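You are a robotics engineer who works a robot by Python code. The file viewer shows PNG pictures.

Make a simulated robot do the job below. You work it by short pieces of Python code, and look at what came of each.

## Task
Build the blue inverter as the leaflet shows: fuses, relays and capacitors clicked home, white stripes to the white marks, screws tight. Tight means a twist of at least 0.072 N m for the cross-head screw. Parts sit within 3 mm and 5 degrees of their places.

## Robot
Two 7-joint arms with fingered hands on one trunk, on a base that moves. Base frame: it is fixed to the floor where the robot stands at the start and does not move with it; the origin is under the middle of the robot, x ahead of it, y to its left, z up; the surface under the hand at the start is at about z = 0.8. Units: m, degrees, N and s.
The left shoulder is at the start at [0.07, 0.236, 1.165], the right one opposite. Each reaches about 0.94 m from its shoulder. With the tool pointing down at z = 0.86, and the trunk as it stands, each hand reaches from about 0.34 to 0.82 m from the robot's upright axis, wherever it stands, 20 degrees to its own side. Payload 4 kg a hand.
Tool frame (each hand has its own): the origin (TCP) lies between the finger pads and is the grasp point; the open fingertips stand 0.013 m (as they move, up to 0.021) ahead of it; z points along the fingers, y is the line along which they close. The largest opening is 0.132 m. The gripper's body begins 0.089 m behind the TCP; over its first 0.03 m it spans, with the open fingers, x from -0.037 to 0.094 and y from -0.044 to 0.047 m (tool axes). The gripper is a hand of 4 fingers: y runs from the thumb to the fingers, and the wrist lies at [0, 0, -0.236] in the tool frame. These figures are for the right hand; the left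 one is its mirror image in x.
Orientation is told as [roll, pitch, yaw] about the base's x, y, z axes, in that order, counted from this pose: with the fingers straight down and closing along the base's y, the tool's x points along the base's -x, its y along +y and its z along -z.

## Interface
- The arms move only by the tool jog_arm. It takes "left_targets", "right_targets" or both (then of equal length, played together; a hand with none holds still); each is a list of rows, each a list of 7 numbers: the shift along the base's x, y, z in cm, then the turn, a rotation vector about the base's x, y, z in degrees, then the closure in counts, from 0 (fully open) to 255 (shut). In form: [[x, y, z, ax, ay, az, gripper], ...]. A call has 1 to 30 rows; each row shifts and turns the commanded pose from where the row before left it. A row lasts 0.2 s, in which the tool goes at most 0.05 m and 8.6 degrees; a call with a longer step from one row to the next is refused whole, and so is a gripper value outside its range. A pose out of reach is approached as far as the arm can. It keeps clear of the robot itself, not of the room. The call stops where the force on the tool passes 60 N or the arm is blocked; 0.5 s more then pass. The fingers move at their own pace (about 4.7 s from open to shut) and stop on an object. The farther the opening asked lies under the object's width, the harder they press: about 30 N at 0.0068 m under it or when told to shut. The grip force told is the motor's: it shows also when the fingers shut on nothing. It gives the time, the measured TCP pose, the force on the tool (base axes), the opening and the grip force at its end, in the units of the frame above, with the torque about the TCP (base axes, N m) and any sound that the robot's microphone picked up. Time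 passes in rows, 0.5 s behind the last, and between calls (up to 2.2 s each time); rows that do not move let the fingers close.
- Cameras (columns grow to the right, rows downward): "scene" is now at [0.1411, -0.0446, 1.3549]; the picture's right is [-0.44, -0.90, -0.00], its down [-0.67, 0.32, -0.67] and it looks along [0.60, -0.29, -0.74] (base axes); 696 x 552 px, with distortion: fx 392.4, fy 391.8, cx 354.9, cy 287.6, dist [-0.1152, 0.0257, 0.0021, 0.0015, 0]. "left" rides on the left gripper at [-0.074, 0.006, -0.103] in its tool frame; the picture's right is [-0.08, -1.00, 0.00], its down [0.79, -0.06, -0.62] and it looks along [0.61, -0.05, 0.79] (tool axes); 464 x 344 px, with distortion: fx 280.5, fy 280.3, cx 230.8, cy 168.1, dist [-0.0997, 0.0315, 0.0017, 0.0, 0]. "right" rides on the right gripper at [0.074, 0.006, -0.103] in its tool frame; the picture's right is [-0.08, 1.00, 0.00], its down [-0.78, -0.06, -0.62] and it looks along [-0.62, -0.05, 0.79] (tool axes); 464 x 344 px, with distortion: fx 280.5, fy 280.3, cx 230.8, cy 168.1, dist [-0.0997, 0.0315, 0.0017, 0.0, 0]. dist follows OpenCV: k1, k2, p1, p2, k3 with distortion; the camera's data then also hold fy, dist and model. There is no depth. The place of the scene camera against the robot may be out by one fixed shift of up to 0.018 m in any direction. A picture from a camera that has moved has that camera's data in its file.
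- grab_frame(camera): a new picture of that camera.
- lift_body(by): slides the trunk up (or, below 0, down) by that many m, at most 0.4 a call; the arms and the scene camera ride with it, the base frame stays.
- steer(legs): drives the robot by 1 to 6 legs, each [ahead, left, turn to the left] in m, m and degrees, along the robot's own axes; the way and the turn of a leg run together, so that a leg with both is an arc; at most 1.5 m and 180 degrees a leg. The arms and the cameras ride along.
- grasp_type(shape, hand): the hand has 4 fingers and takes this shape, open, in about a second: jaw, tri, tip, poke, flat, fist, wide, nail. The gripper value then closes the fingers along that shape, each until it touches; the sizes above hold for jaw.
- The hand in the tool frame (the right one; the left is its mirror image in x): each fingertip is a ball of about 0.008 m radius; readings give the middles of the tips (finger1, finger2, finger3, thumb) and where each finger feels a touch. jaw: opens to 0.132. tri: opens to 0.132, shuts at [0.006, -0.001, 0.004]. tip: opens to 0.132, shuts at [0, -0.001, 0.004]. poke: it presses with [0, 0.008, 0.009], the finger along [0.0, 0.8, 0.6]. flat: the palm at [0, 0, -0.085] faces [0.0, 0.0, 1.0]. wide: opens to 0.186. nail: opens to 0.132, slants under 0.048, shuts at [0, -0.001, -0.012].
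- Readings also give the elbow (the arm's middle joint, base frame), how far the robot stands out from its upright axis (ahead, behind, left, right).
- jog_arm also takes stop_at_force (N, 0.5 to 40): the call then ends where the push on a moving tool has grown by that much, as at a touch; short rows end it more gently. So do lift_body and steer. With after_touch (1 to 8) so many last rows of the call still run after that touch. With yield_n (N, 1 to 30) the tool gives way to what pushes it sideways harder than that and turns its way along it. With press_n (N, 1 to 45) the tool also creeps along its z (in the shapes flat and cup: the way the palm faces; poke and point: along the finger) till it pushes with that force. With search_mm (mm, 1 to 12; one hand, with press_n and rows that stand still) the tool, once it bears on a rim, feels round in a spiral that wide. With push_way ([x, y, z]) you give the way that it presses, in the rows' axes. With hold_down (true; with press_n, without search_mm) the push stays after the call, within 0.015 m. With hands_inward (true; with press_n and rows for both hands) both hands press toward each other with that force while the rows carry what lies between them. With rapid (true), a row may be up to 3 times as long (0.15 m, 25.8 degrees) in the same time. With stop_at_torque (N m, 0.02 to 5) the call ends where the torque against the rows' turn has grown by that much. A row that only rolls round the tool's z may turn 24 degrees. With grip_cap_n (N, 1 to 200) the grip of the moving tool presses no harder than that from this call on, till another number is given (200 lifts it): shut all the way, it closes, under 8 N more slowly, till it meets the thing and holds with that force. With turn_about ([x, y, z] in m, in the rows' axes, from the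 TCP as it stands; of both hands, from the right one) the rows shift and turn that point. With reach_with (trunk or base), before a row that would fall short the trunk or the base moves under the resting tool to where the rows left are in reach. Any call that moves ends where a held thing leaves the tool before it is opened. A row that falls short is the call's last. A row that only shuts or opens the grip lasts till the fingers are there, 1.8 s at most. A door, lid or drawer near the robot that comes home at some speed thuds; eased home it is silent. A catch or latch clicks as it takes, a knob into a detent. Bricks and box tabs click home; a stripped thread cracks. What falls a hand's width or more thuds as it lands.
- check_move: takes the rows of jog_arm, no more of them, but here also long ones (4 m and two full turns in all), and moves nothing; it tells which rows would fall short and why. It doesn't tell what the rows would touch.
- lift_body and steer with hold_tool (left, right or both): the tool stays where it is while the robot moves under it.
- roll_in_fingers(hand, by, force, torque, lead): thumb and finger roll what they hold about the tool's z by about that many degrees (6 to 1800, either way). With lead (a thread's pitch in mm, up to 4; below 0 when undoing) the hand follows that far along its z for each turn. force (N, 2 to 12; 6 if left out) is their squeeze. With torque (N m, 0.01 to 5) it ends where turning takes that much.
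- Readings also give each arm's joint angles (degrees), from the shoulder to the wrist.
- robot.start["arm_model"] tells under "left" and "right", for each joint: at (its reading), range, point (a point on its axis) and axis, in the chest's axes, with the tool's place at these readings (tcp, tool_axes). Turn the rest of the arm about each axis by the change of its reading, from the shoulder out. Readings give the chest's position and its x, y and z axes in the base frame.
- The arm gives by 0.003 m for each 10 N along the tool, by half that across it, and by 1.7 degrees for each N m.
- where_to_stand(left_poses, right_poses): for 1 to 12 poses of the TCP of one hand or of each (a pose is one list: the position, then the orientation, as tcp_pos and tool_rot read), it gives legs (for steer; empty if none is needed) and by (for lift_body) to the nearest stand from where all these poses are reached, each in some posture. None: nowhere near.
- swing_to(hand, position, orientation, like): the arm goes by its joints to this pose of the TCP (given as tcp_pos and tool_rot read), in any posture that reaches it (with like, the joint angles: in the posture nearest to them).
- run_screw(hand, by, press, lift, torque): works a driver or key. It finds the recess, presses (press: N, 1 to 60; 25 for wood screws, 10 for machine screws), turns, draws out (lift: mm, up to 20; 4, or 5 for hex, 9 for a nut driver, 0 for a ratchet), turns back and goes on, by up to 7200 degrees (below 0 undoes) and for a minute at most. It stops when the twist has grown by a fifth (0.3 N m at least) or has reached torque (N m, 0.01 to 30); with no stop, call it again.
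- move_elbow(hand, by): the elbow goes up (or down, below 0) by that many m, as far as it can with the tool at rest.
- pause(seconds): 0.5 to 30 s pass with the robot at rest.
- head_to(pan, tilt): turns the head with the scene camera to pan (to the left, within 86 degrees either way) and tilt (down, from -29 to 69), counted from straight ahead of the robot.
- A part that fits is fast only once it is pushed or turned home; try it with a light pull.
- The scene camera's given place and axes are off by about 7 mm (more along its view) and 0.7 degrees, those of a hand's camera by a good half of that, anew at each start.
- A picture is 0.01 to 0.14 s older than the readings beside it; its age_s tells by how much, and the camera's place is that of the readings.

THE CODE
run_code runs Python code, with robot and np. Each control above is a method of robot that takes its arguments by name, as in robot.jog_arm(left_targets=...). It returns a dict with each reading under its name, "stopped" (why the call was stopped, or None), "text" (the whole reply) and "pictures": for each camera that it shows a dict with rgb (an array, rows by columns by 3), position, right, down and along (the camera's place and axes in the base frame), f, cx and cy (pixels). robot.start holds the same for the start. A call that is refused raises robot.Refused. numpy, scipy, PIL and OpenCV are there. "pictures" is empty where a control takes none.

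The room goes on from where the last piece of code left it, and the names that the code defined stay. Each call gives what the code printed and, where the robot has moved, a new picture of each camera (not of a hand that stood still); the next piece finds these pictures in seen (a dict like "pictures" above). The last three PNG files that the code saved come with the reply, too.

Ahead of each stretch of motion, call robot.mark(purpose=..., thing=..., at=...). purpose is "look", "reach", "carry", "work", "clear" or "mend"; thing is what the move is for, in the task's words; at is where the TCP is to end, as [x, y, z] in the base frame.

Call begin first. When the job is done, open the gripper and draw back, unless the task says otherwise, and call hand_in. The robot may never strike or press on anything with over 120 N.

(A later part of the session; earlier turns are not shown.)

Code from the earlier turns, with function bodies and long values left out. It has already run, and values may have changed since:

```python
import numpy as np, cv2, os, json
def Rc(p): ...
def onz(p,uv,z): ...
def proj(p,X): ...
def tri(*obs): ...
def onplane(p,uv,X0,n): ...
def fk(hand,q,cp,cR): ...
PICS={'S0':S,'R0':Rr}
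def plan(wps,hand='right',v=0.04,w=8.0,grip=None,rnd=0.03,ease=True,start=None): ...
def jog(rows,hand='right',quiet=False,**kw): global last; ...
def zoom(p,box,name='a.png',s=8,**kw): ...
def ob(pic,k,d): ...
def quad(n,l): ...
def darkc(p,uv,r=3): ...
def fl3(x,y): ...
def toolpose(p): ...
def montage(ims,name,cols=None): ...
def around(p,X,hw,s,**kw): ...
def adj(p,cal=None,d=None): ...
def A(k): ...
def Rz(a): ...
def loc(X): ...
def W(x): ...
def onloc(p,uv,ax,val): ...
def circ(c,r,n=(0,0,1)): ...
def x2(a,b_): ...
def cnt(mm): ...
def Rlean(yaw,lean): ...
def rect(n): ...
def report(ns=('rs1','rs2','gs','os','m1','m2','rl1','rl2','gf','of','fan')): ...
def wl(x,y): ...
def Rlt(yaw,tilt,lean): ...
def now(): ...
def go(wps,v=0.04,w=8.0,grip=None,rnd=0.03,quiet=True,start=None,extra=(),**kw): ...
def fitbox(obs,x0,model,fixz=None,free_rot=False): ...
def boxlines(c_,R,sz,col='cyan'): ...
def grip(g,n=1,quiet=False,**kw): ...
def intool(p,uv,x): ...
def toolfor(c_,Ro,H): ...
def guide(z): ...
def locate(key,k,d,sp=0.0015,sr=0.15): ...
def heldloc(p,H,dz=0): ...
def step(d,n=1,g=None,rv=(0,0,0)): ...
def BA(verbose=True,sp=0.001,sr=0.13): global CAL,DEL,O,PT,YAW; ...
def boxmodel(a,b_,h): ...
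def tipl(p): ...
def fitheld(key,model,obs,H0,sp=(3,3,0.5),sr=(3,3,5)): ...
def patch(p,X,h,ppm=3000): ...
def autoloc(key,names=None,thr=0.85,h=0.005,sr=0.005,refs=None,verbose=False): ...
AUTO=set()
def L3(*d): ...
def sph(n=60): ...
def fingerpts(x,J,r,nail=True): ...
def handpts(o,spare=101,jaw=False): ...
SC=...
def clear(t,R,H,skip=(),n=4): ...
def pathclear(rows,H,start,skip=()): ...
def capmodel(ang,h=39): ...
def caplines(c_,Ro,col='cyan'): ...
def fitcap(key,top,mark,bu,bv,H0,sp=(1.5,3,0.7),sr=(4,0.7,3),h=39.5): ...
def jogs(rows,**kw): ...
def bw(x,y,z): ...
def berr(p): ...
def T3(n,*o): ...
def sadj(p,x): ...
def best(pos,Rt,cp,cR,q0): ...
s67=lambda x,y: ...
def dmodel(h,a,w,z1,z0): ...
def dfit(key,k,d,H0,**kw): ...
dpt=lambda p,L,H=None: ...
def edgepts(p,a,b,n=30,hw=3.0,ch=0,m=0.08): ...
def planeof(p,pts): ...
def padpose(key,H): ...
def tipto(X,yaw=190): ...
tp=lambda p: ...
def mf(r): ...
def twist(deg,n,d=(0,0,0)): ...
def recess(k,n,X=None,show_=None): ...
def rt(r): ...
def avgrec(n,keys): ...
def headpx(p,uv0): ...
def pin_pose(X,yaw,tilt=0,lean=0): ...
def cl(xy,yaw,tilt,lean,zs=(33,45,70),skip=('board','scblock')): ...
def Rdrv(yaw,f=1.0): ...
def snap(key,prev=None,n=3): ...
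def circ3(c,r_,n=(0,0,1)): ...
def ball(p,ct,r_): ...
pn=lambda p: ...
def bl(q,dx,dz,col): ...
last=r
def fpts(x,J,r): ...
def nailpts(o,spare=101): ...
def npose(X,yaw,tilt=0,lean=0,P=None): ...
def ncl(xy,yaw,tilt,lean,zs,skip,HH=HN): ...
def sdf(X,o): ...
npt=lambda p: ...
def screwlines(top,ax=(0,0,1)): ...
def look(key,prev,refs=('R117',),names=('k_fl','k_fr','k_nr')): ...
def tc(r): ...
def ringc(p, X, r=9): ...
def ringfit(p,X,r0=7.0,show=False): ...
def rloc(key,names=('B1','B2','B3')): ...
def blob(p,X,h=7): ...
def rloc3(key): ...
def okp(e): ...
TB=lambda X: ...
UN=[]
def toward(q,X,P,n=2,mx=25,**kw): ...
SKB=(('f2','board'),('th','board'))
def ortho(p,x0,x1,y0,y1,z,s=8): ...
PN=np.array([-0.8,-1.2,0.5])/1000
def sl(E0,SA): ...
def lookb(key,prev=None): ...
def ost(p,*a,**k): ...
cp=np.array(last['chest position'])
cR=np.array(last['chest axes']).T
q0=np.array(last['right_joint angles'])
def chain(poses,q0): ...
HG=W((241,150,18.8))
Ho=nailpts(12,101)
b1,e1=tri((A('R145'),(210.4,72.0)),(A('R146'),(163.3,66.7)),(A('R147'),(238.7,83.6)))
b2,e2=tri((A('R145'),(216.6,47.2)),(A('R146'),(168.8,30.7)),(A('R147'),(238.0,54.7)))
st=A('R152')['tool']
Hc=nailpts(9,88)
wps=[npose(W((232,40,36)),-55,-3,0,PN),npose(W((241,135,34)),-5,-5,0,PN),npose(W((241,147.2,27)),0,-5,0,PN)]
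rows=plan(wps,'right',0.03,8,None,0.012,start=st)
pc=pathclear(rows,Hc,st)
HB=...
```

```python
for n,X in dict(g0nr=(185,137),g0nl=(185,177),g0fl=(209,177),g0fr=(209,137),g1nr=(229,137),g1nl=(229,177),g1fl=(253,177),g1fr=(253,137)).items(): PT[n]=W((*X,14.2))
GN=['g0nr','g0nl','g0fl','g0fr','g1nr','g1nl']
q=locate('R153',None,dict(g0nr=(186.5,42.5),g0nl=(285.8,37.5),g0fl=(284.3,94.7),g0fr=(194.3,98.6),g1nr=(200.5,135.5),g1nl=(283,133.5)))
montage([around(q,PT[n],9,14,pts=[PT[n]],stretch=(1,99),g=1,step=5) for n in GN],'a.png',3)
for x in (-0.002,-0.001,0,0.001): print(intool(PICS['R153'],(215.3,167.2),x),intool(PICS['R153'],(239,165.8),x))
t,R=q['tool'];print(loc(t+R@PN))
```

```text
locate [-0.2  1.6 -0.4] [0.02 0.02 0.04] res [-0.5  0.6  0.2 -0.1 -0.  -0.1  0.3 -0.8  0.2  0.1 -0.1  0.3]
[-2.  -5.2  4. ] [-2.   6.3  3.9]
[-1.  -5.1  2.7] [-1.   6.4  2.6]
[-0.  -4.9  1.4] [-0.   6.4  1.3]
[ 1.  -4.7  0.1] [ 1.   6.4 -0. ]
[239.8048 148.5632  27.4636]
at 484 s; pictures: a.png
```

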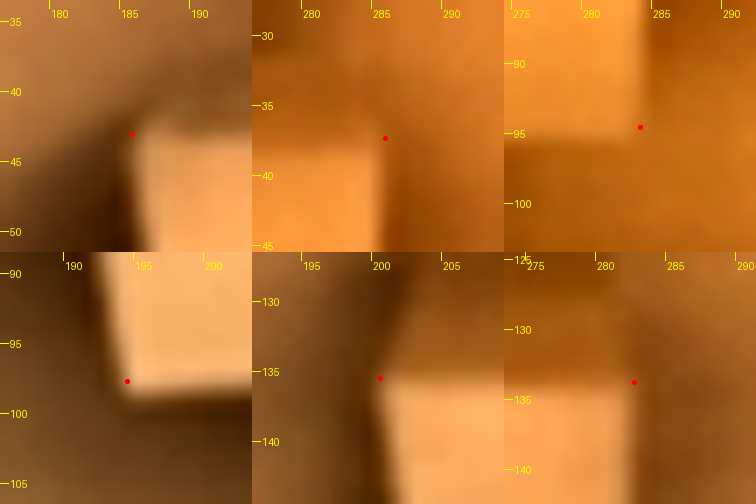

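```python
PU=np.array([0,-4.9,1.4])/1000
r=toward(q,W((241.1,143.3,19.6)),PU,n=4,stop_at_force=3);tc(r)
def lookg(key,prev=None,refs=('R153',),names=None):
    snap(key,prev,6);return autoloc(key,names or GN,refs=list(refs),h=0.004,sr=0.004)
q=lookg('R154','R153');t,R=q['tool'];e=loc(t+R@PU);print(e)
zoom(q,(180,135,280,205),'a.png',9,stretch=(1,99),g=0.9)
if abs(e[0]-241.1)<1.1 and abs(e[1]-143.2)<1.5 and e[2]<20.0:
    r=grip(cnt(15),1,quiet=True);tc(r)
    q=lookg('R155','R154');zoom(q,(180,135,280,205),'b.png',9,stretch=(1,99),g=0.9)
```

```text
move [ 2.3 -1.2 -7.3]
t 485.4 [0.758, -0.1108, 0.8186] [-4.6, 0.5, 8.4] F [0.3, -0.1, 0.3] open 0.0082 None
  touch [None, [-1.1, 6.3, -3.3], None, [-1.5, -8.8, -4.1]] tips [[90.7, -2.9], [12.3, -10.5], [90.4, -2.9], [-15.0, -11.8]] grip 3.0 meanF None
autoloc 6 [ 0.6 -0.7 -0.5] [ 0.01 -0.05  0.02] res [0.2 0.4 0.2 0.2 0.3 0.5]
[240.9564 143.5962  19.3204]
t 486.7 [0.7579, -0.1111, 0.8188] [-4.8, 0.4, 8.3] F [-0.1, 0.1, 0.5] open 0.0141 None
  touch [] tips [[97.8, -8.0], [14.7, -9.9], [99.7, -9.6], [-16.9, -11.4]] grip 0.0 meanF [-0.13, -0.09, 0.14]
autoloc 5 [ 0.7 -0.6 -0.9] [ 0.01 -0.01  0.03] res [0.  0.2 0.3 0.1 0.3]
at 487 s; pictures: scene, right, a.png, b.png
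```

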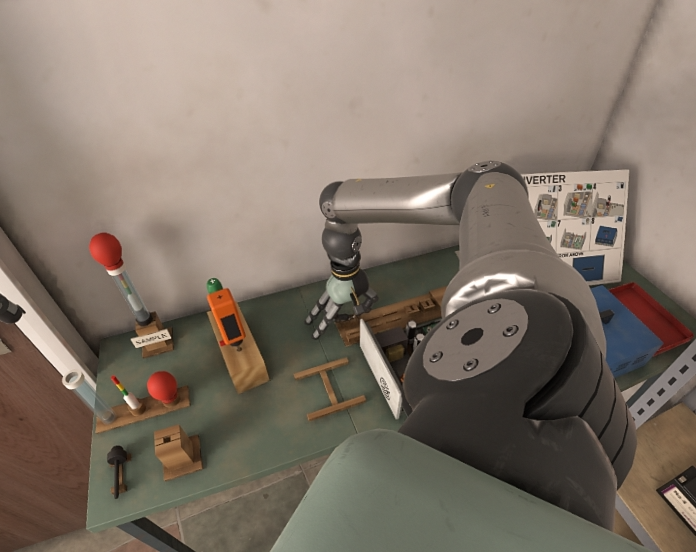

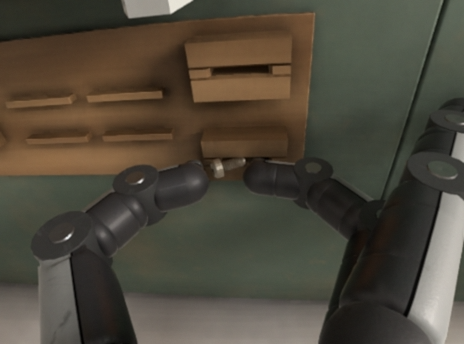

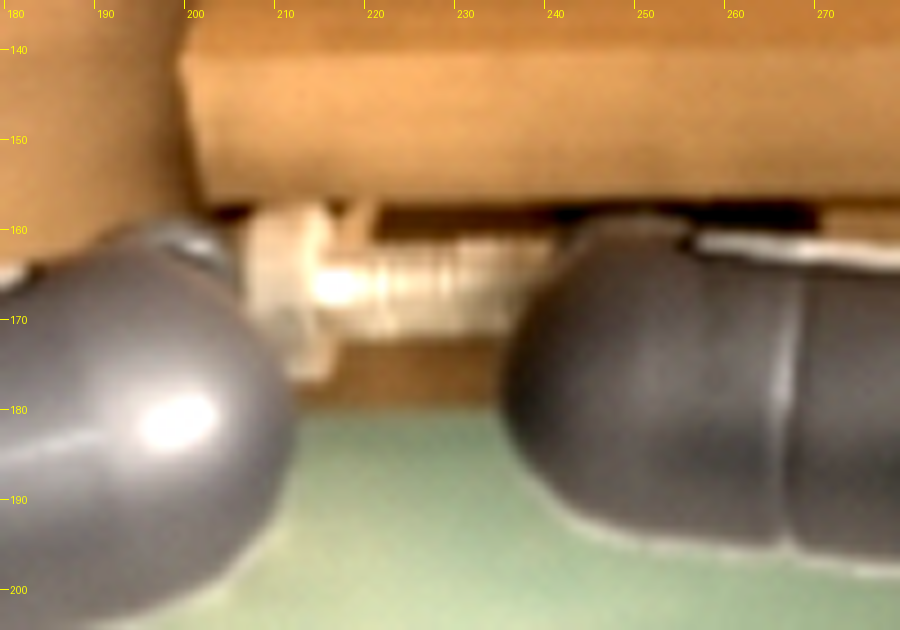

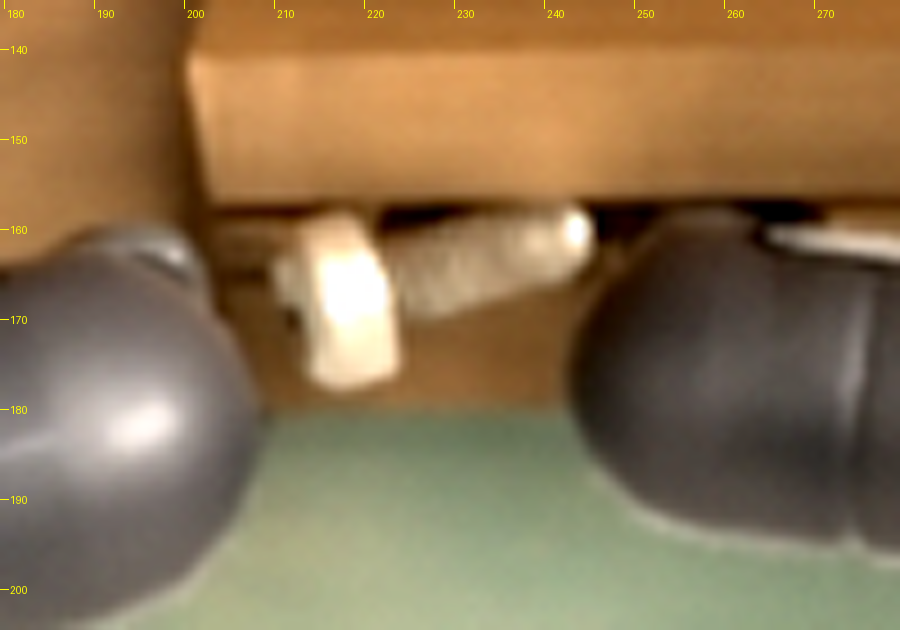

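```python
q=A('R155');nx=L3(1,0,0)
G0=onplane(q,(217.3,168.0),W((241.2,0,0)),nx);G1=onplane(q,(244.5,161.3),W((241.2,0,0)),nx);a=(G1-G0)/np.linalg.norm(G1-G0);print(loc(G0),loc(G1),np.degrees(np.arcsin(-a[2])))
st=q['tool'];Ho=nailpts(14,101);Hc=nailpts(3,86)
AL,TL=-55,3
for tl in (2,3,4): print(tl,[clear(*npose(G0+[0,0,0.0005],-90,tl,AL,PN),H,(),3) for H in (Ho,Hc)])
wps=[(st[0]+[0,0,0.022],None),npose(G0+L3(0,-0.004,0.030),-45,1,-20,PN),npose(G0+L3(0,-0.006,0.022),-86,3,AL+3,PN),npose(G0+L3(0,-0.005,0.010),-90,TL,AL,PN)]
rows=plan(wps,'right',0.015,8,None,0.008,start=st);pc=pathclear(rows,Ho,st);print(len(rows),pc)
print(robot.check_move(right_targets=rows)['text'][:300])
```

```text
[241.2    144.3309  19.5487] [241.2    157.0262  14.5014] 21.681323476490828
2 [[(2.5, 'th', 'hold0'), (2.7, 'th', 'hold'), (3.9, 'f2', 'hold')], [(-1.4, 'f3', 'table'), (2.5, 'th', 'hold'), (2.9, 'th', 'hold0')]]
3 [[(2.5, 'th', 'hold'), (2.5, 'th', 'hold0'), (4.1, 'f2', 'hold')], [(0.1, 'f3', 'table'), (2.3, 'th', 'hold'), (2.9, 'th', 'hold0')]]
4 [[(2.3, 'th', 'hold'), (2.5, 'th', 'hold0'), (4.4, 'f2', 'hold')], [(1.7, 'f3', 'table'), (2.1, 'th', 'hold'), (2.9, 'th', 'hold0')]]
17 [(10.4, 'f2', 'hold', 0), (11.4, 'th', 'hold0', 16), (15.1, 'th', 'hold0', 15), (22.2, 'th', 'hold0', 14)]
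every row is in reach
right fingertips at the last pose, as now bent (base frame): [[0.856, -0.1, 0.859], [0.777, -0.126, 0.838], [0.864, -0.127, 0.823], [0.746, -0.132, 0.837]]
at 487 s; pictures: scene
```

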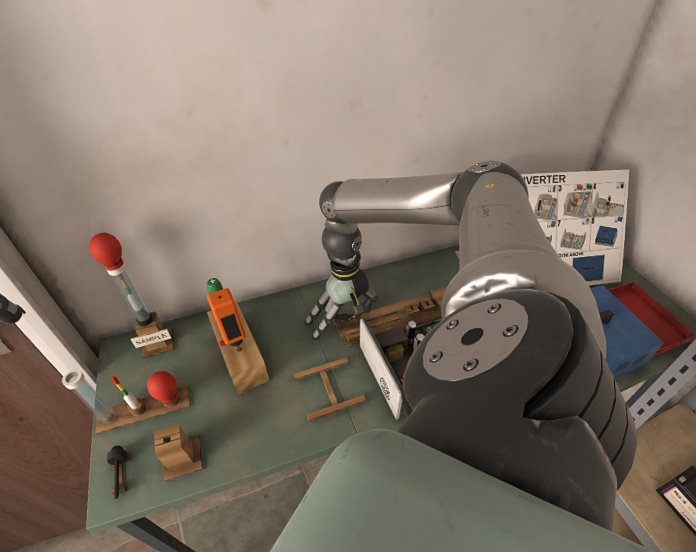

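```python
AL,TL,PS=-58,4,-88.5
wps=[(st[0]+[0,0,0.020],None),npose(G0+L3(0,-0.004,0.028),-45,1,-20,PN),npose(G0+L3(0,-0.006,0.020),-85,4,AL+3,PN),npose(G0+L3(0,-0.005,0.010),PS,TL,AL,PN)]
rows=plan(wps,'right',0.015,8,None,0.008,start=st);pc=pathclear(rows,Ho,st);print(len(rows),pc)
assert pc[0][0]>6
robot.mark(purpose='mend',thing='grip the dropped cross-head screw by its head',at=[float(x) for x in npose(G0,PS,TL,AL,PN)[0]])
r=jog(rows,quiet=True);tc(r)
q=snap('R156',None,6);t,R=q['tool'];print(loc(t+R@PN))
zoom(q,(170,105,290,205),'a.png',8,lines=[HB],pts=[G0,G1]);zoom(q,(0,0,464,344),'b.png',2,pts=[PT[n] for n in GN+['g1fl','g1fr']])
```

```text
17 [(10.4, 'f2', 'hold', 0), (11.0, 'th', 'hold0', 16), (14.6, 'th', 'hold0', 15), (20.7, 'th', 'hold0', 14)]
t 491.1 [0.7621, -0.1202, 0.8307] [7.3, 57.7, -74.1] F [-0.1, -0.4, -0.6] open 0.0143 None
  touch [] tips [[102.1, -11.8], [14.7, -9.9], [99.7, -9.6], [-16.9, -11.4]] grip 0.1 meanF None
[239.8038 139.927   30.4487]
at 491 s; pictures: scene, right, a.png, b.png
```

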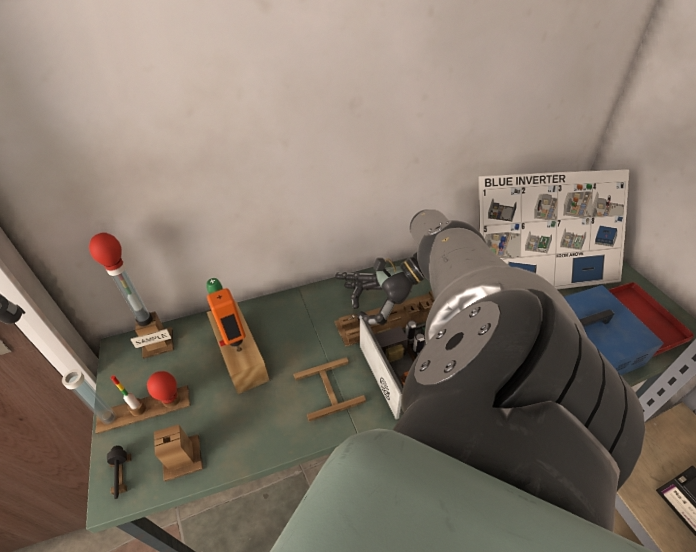

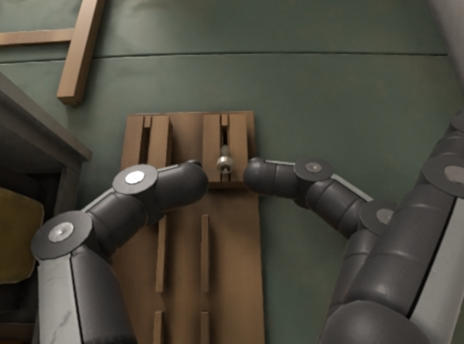

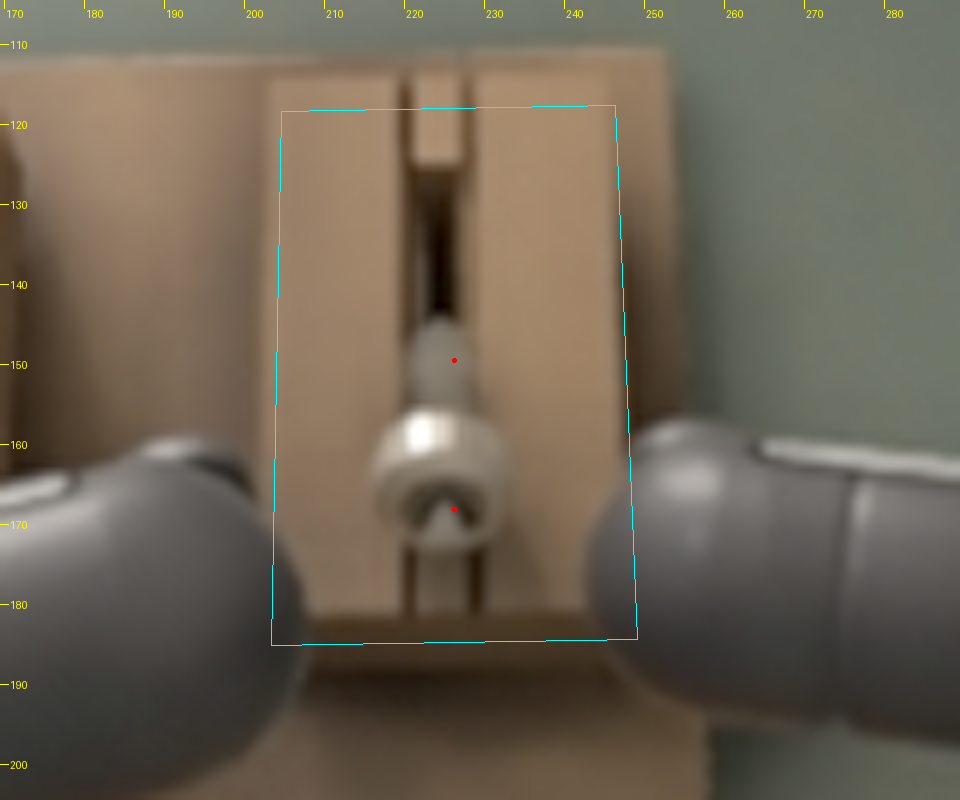

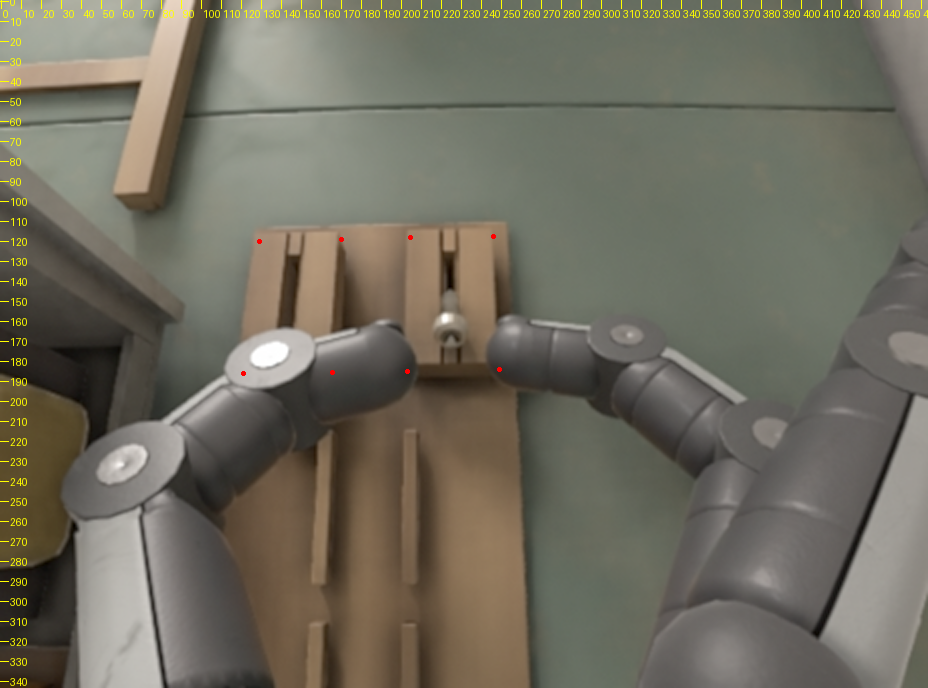

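```python
PT['g1m']=W((241.1,137,14.2))
q=locate('R156',None,dict(g0nl=(128,116),g0fl=(168.7,115),g1nl=(202.7,114.5),g1fl=(245,113.5),g1m=(224.7,181.2)),sp=0.003)
GM=['g0nl','g0fl','g1nl','g1fl','g1m']
montage([around(q,PT[n],9,14,pts=[PT[n]],stretch=(1,99),g=1,step=5) for n in GM],'a.png',3)
t,R=q['tool'];print(loc(t+R@PN))
montage([ost(A(k),178,262,70,190,9.5,5) for k in ('R153','R156')],'b.png',2)
zoom(q,(205,135,245,185),'c.png',14,pts=[G0,G1],stretch=(1,99),lines=sl(G0-a*0.0022,a))
```

```text
locate [ 1.1 -1.7 -1.4] [-0.03 -0.01  0.09] res [-0.4  0.3 -0.2  0.2  0.5 -0.1 -0.   0.2  0.1 -0.5]
[240.6671 138.0967  29.0461]
at 491 s; pictures: a.png, b.png, c.png
```

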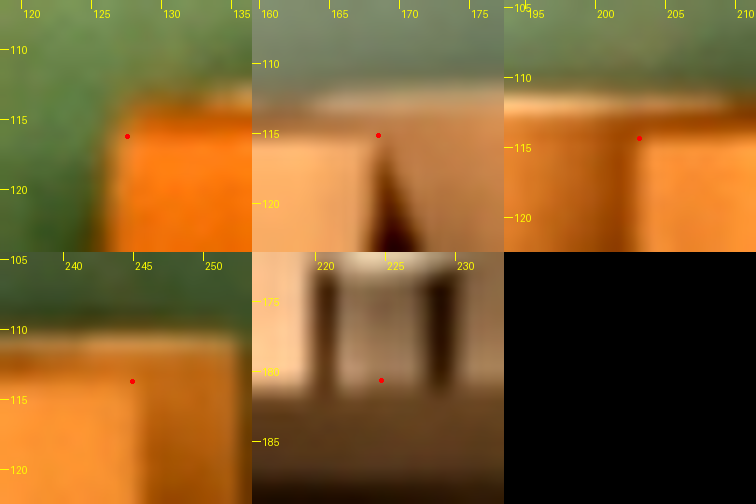

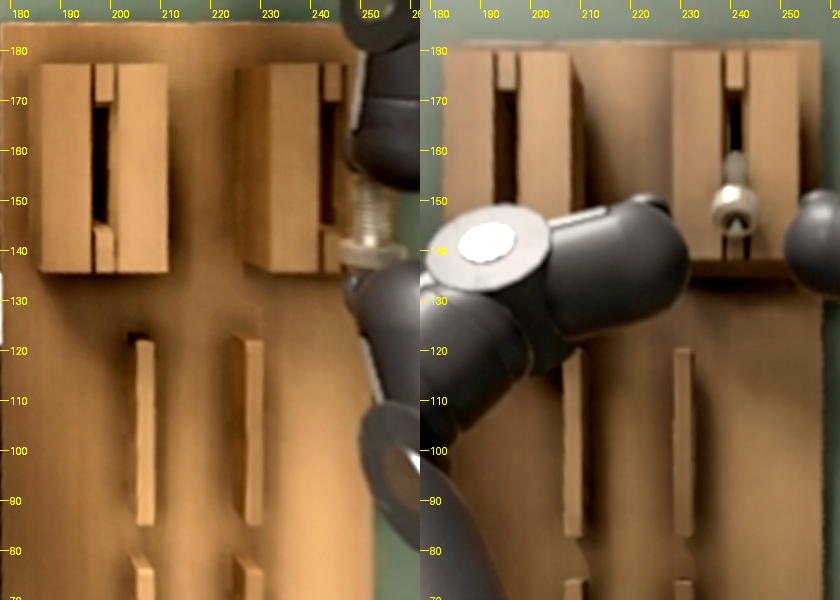

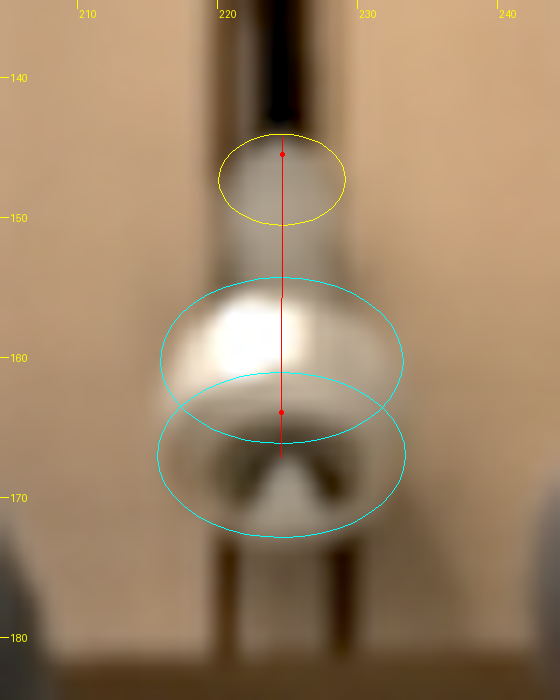

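```python
HC=onplane(q,(224.6,167.7),G0-a*0.0022,q['along']);print(loc(HC));NP=np.array([-1.0,-1.3,-1.3])/1000
ob('R156',None,{n:proj(q,PT[n]) for n in GM})
for i,uv in enumerate([(205.3,215),(205,291),(160,291)]): PT['rl%d'%i]=onz(q,uv,0.8058);ob('R156',None,{'rl%d'%i:uv})
GM2=GM+['rl0','rl1','rl2']
r=toward(q,HC,NP,n=3,stop_at_force=3)
q=lookg('R157','R156',('R156',),GM2);t,R=q['tool'];e=R.T@(HC-t)*1000;print(e,R.T@a)
def okp(e): return abs(e[0]+1.0)<0.6 and abs(e[2]+1.3)<0.6 and abs(e[1]+1.3)<1.0
zoom(q,(195,135,255,195),'a.png',10,pts=[HC])
if okp(e):
    r=grip(255,2,quiet=True,grip_cap_n=4);tc(r)
    q=lookg('R158','R157',('R156',),GM2);zoom(q,(195,135,255,195),'b.png',10,pts=[HC])
```

```text
[241.1893 142.0218  20.2655]
move [-0.2  5.6 -9.6]
t 492.1 [0.7607, -0.1141, 0.8207] [7.4, 57.7, -73.9] F [0.3, -0.8, -0.3] open 0.0143 None
autoloc 7 [ 0.7 -2.5  0.3] [-0.02  0.02  0.11] res [0.4 0.4 0.2 0.3 0.1 0.3 0.3]
[-1.0381 -1.3536 -0.9495] [0.1814 0.0014 0.9834]
t 493.6 [0.7608, -0.1141, 0.8209] [7.4, 57.7, -73.9] F [0.2, -0.4, -0.2] open 0.0023 None
  touch [None, [-2.4, 3.4, -3.9], None, [-0.1, -6.3, -2.6]] tips [[92.9, -3.6], [7.9, -10.8], [95.3, -5.5], [-11.9, -11.9]] grip 4.0 meanF [0.0, -0.03, -0.11]
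autoloc 6 [ 0.5 -2.4  0. ] [-0.01  0.01  0.14] res [0.3 0.2 0.2 0.2 0.5 0.4]
at 494 s; pictures: scene, right, a.png, b.png
```

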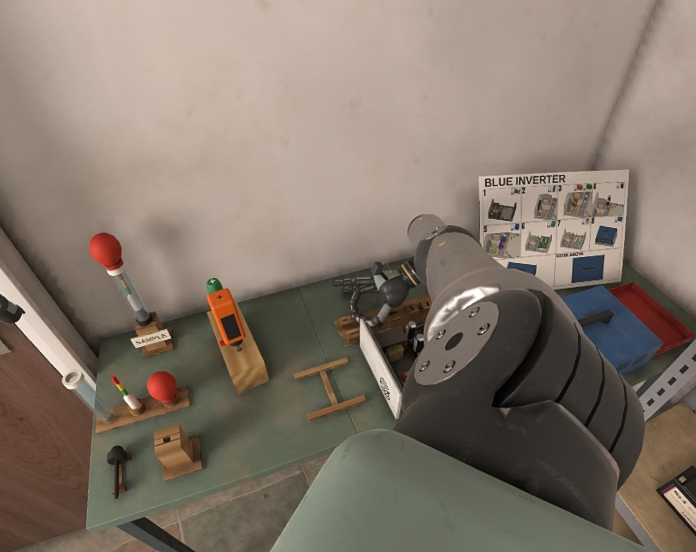

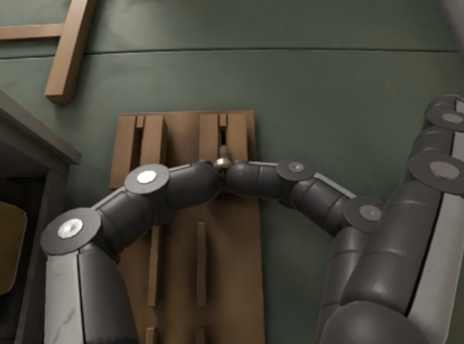

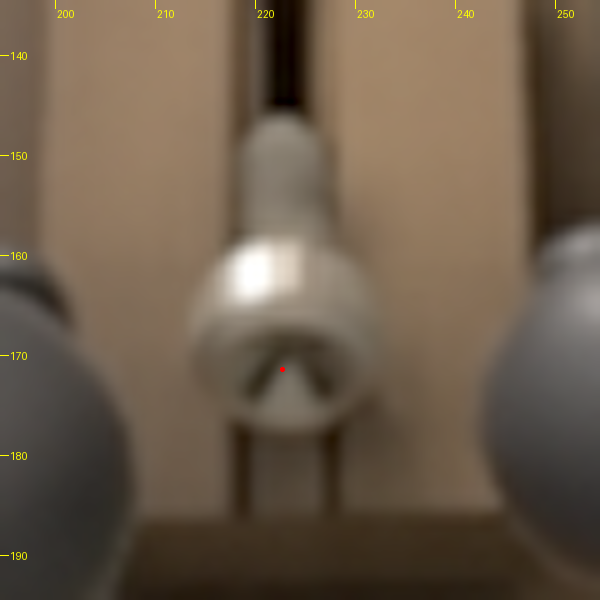

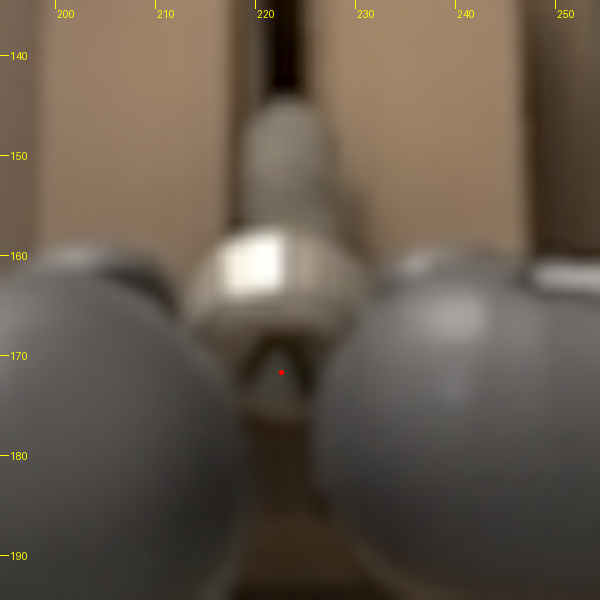

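```python
r=jog(step((0,0,4),3)+step((0,0,0),4),quiet=True);tc(r)
q=lookg('R159','R158',('R156',),GM2);zoom(q,(195,135,255,195),'a.png',10,stretch=(1,99.5));zoom(A('R158'),(195,135,255,195),'b.png',10,stretch=(1,99.5))
```

```text
t 495.2 [0.7622, -0.1138, 0.8251] [7.4, 57.7, -73.9] F [-0.2, 0.7, -0.2] open 0.0023 None
  touch [None, [-1.6, 3.9, -3.3], None, [-1.2, -5.9, -3.1]] tips [[86.8, -1.1], [7.9, -10.8], [86.2, -0.3], [-11.9, -11.9]] grip 3.9 meanF [-0.08, 0.3, 0.01]
autoloc 6 [-0.1 -2.5 -0.9] [-0.03 -0.02  0.1 ] res [0.4 0.1 0.2 0.6 0.1 0.3]
at 495 s; pictures: scene, right, a.png, b.png
```

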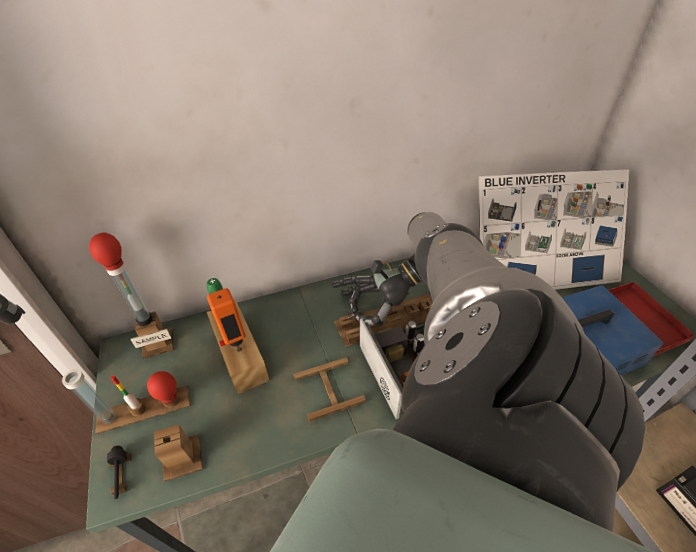

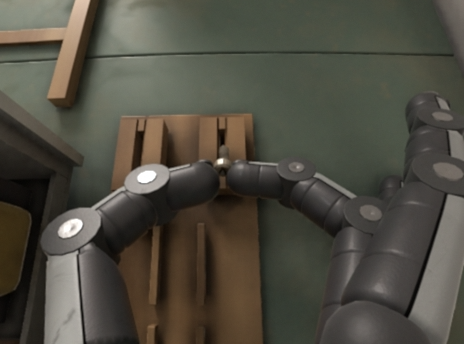

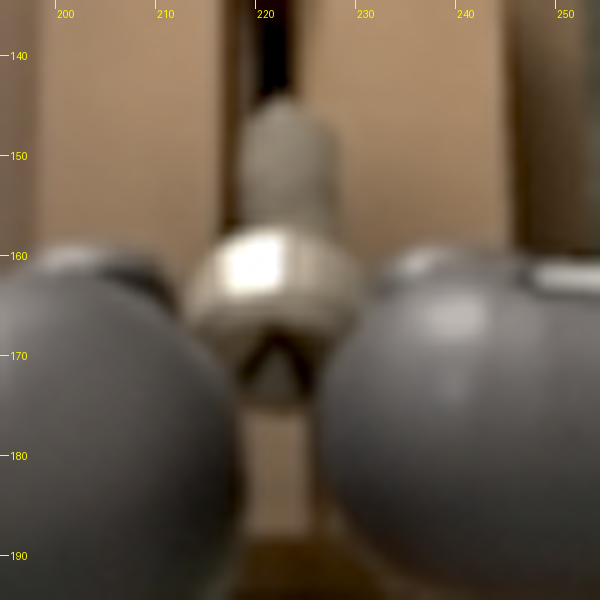

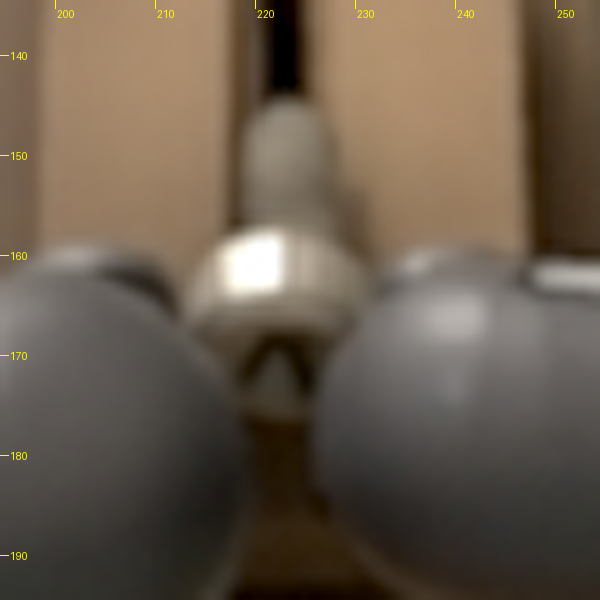

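```python
for x in (0.001,0.0015,0.002,0.0025): print(intool(PICS['R159'],(223.4,147.5),x))
print(intool(PICS['R159'],(222.2,170.5),-0.001))
NP=np.array([-1.0,-1.6,-0.2])/1000;ST=np.array([1.7,-1.2,15.3])/1000
st=q['tool'];Hc=nailpts(3,86);Hs=dict(Hc,scr=np.array([ST*1000]));Ho=nailpts(13.5,100)
for ps in (28,32,36,40,120,125,130): print(ps,[min(clear(*npose(W((0,0,z)),ps,0,10),H,SKB,1)[0] for z in (33,38,45,55,70)) for H in (Hc,Ho)])
PS=125
wps=[npose(W((241,130,70)),-85,3,-48),npose(W((205,85,125)),-45,2,-20),npose(W((90,20,135)),40,0,0),npose(W((5,0,105)),112,0,9),npose(W((0,0,80)),PS,0,10),npose(W((0,0,56)),PS,0,10)]
rows=plan(wps,'right',0.025,8.2,None,0.02,start=st);pc=pathclear(rows,Hs,st);print(len(rows),pc)
PS=34
wps=[npose(W((241,130,70)),-85,3,-48),npose(W((205,85,122)),-55,2,-20),npose(W((90,20,125)),-5,0,0),npose(W((5,0,105)),28,0,9),npose(W((0,0,80)),PS,0,10),npose(W((0,0,56)),PS,0,10)]
rows=plan(wps,'right',0.025,8.2,None,0.02,start=st);pc=pathclear(rows,Hs,st);print(len(rows),pc)
print(robot.check_move(right_targets=rows)['text'][:300])
```

```text
[ 1.  -1.2 16.2]
[ 1.5 -1.2 15.5]
[ 2.  -1.1 14.7]
[ 2.5 -1.  14. ]
[-1.  -1.6 -0.2]
28 [(3.1, 'f2', 'relA'), (3.0, 'f2', 'relA')]
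32 [(5.3, 'f2', 'relA'), (5.3, 'f2', 'relA')]
36 [(6.1, 'th', 'bc1'), (5.2, 'th', 'bc1')]
40 [(4.1, 'th', 'hsl'), (3.0, 'th', 'hsl')]
120 [(5.9, 'f2', 'tabN1'), (4.6, 'f2', 'tabN1')]
125 [(5.8, 'f2', 'tabN1'), (4.8, 'f2', 'tabN1')]
130 [(6.0, 'f2', 'tabN1'), (5.2, 'f2', 'tabN1')]
32 [(12.9, 'th', 'hsl', 31), (13.6, 'scr', 'hold', 0), (15.1, 'th', 'hsl', 30), (24.6, 'th', 'hsl', 29)]
22 [(10.5, 'th', 'hsl', 21), (13.4, 'scr', 'hold', 0), (14.7, 'th', 'hsl', 20), (25.7, 'f1', 'lpanel', 10)]
every row is in reach
right fingertips at the last pose, as now bent (base frame): [[0.464, -0.241, 0.853], [0.532, -0.285, 0.867], [0.498, -0.211, 0.86], [0.546, -0.3, 0.868]]
at 495 s; pictures: scene
```

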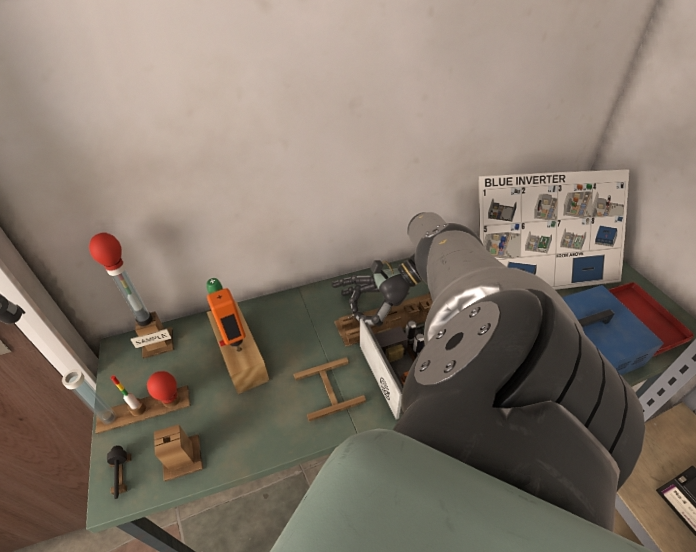

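```python
robot.mark(purpose='carry',thing='third cross-head screw to near-left board hole',at=[float(x) for x in npose(W((0,0,31)),PS,0,10)[0]])
r=jog(rows,quiet=True);tc(r)
snap('R160',None,6);q=autoloc('R160',UN+['B1','V7'],refs=['R145'],h=0.004,sr=0.004,verbose=True);ringfit(q,PT['B1'],show=True);t,R=q['tool'];print(loc(t+R@ST))
zoom(q,(0,0,464,344),'a.png',2,pts=[PT[k] for k in UN+['B1','B2','B3','ra_nr','ra_nl','ra_fl','ra_fr']]);zoom(q,(195,110,255,185),'b.png',12)
```

```text
t 500.9 [0.5393, -0.2889, 0.8553] [0.4, -10.1, 42.0] F [0.6, 0.4, -0.4] open 0.0024 None
  touch [None, [-0.6, 3.2, -3.7], None, [-0.3, -5.8, -2.9]] tips [[86.8, -1.1], [7.9, -10.8], [86.2, -0.3], [-11.9, -11.9]] grip 3.9 meanF None
U0 R145 0.98 0.8 -0.9
U1 R145 0.97 0.9 -0.8
U3 R145 0.94 1.0 -0.9
U4 R145 0.97 0.9 -0.8
U5 R145 0.91 1.0 -0.9
U6 R145 0.87 1.1 -0.9
B1 R145 0.99 0.8 -0.8
V7 R145 0.96 0.8 -0.8
autoloc 8 [-0.5  1.  -0.4] [0.   0.02 0.03] res [0.1 0.1 0.1 0.  0.1 0.1 0.  0.1]
ring [-0.07  0.17 22.23] r 7.09 48 rms 0.1
[-1.2212  2.132  39.9789]
at 501 s; pictures: scene, right, a.png, b.png
```

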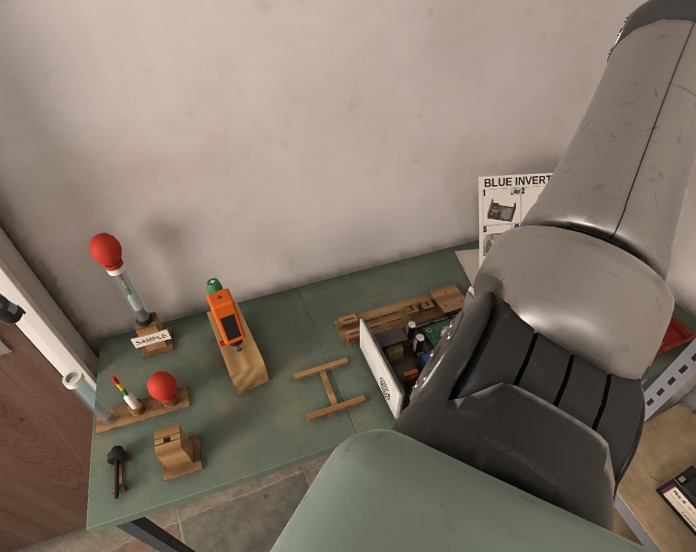

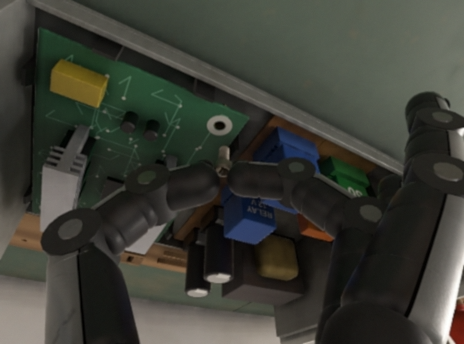

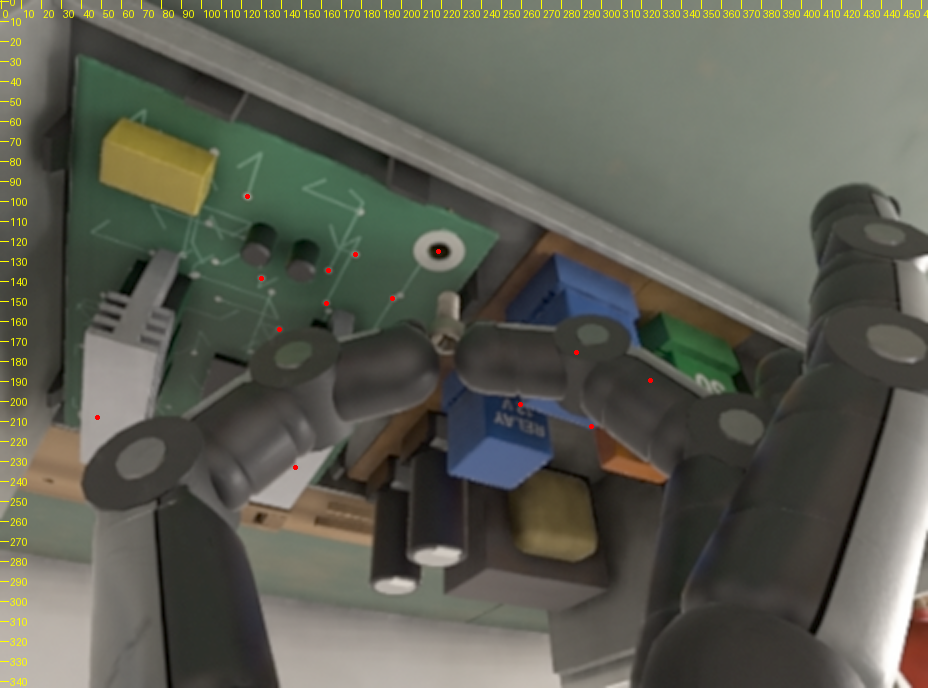

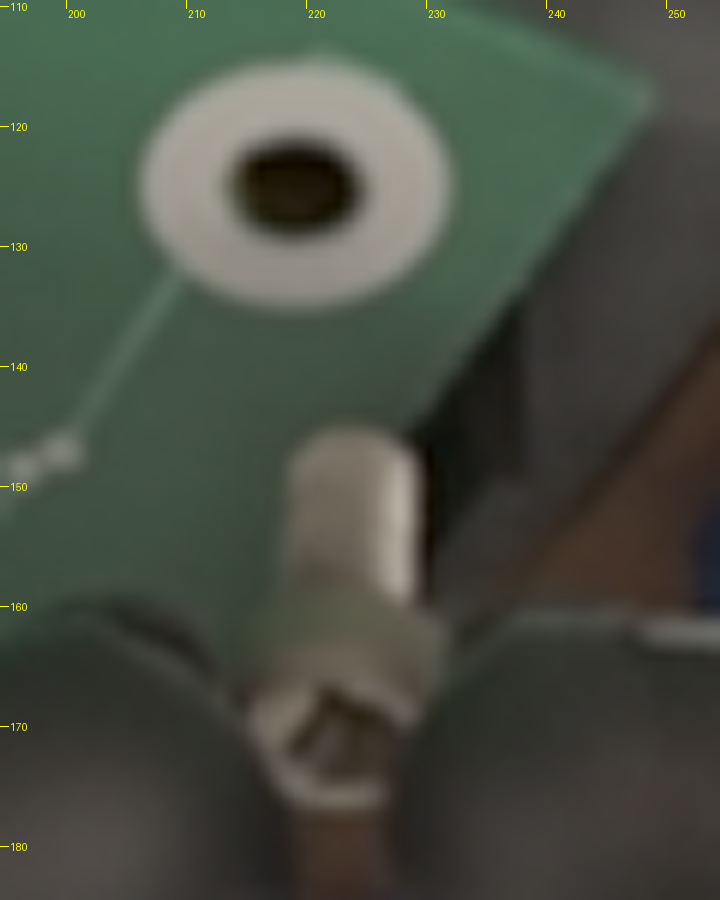

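```python
ST=intool(PICS['R160'],(223.8,148.3),0.00135)/1000;print(ST)
ob('R160',None,{n:proj(q,PT[n]) for n in UN+['B1','V7']});AUTO.discard('R160')
UB=['U0','U1','U3','U4','U5','V7']
def lookb(key,prev):
    snap(key,prev,6);q=autoloc(key,UB,refs=['R160'],h=0.004,sr=0.004);ringfit(q,PT['B1'],show=True);t,R=q['tool'];print(key,'tip',loc(t+R@ST).round(1));return q
r=toward(q,PT['B1']+[0,0,0.0025],ST,n=4,stop_at_force=3);tc(r)
q=lookb('R161','R160');t,R=q['tool']
zoom(q,(195,125,255,185),'b.png',12,lines=[circ3(PT['B1'],3.1),(circ3(t+R@ST,2.4),'yellow')])
```

```text
[ 0.0013 -0.001   0.0149]
move [  1.4  -2.3 -15.7]
t 502.1 [0.5395, -0.2927, 0.8397] [0.4, -10.1, 42.0] F [-1.1, 0.3, 0.3] open 0.0024 None
  touch [None, [-1.2, 3.4, -3.8], None, [-0.8, -5.6, -2.7]] tips [[86.8, -1.1], [7.9, -10.8], [86.2, -0.3], [-11.9, -11.9]] grip 4.2 meanF None
autoloc 4 [-0.5  0.5 -0.9] [ 0.02  0.01 -0.02] res [0.1 0.1 0.1 0.1]
ring [-0.27  0.08 22.23] r 7.02 41 rms 0.12
R161 tip [-0.8 -0.2 24.5]
at 502 s; pictures: scene, right, b.png
```

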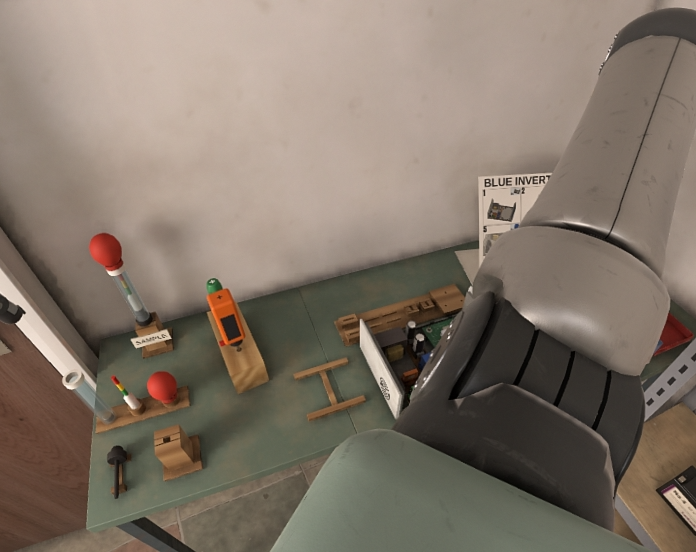

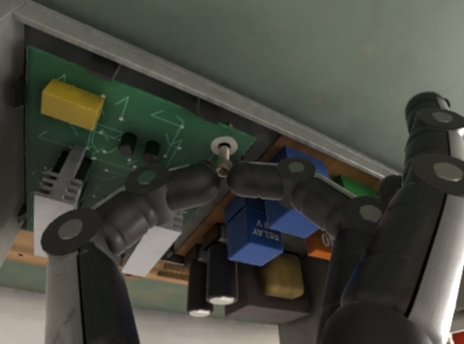

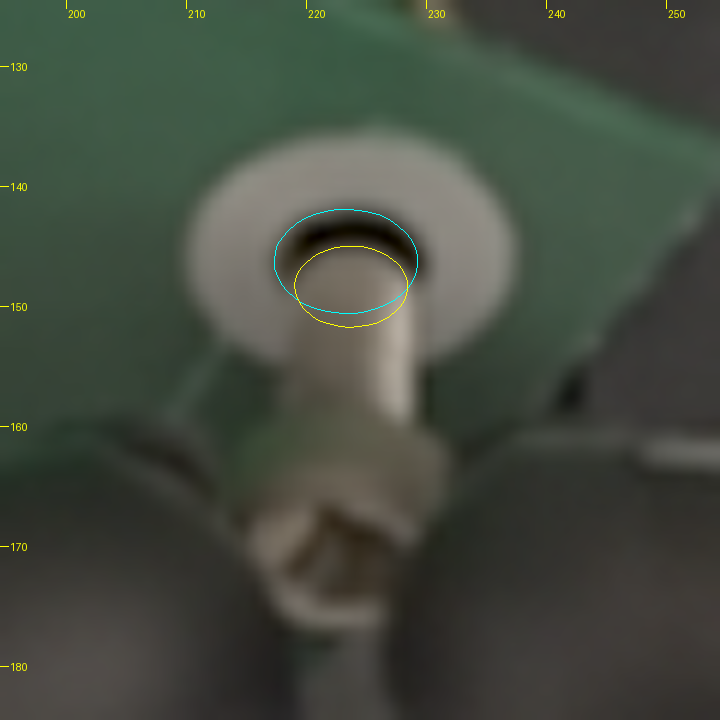

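```python
r=jog(step(L3(0.6,0.3,-1.2))+step((0,0,-3),3)+step((0,0,0),2),quiet=True,stop_at_force=2.5);tc(r)
q=lookb('R162','R161');t,R=q['tool']
zoom(q,(195,125,255,185),'b.png',12,lines=[circ3(PT['B1'],3.1)],stretch=(1,99.8),g=1)
```

```text
t 503.5 [0.5416, -0.2926, 0.8367] [0.3, -10.0, 41.9] F [-0.7, -1.0, -0.5] open 0.0024 None
  touch [None, [-1.1, 3.6, -4.2], None, [-1.8, -6.0, -3.3]] tips [[86.8, -1.1], [7.9, -10.8], [86.2, -0.3], [-11.9, -11.9]] grip 4.2 meanF [-0.49, 0.43, 0.45]
autoloc 4 [-0.7 -0.4 -0.5] [ 0.   -0.   -0.01] res [0.1 0.  0.  0. ]
ring [-0.11  0.15 22.23] r 7.04 41 rms 0.13
R162 tip [ 0.8  0.4 21.3]
at 504 s; pictures: scene, right, b.png
```

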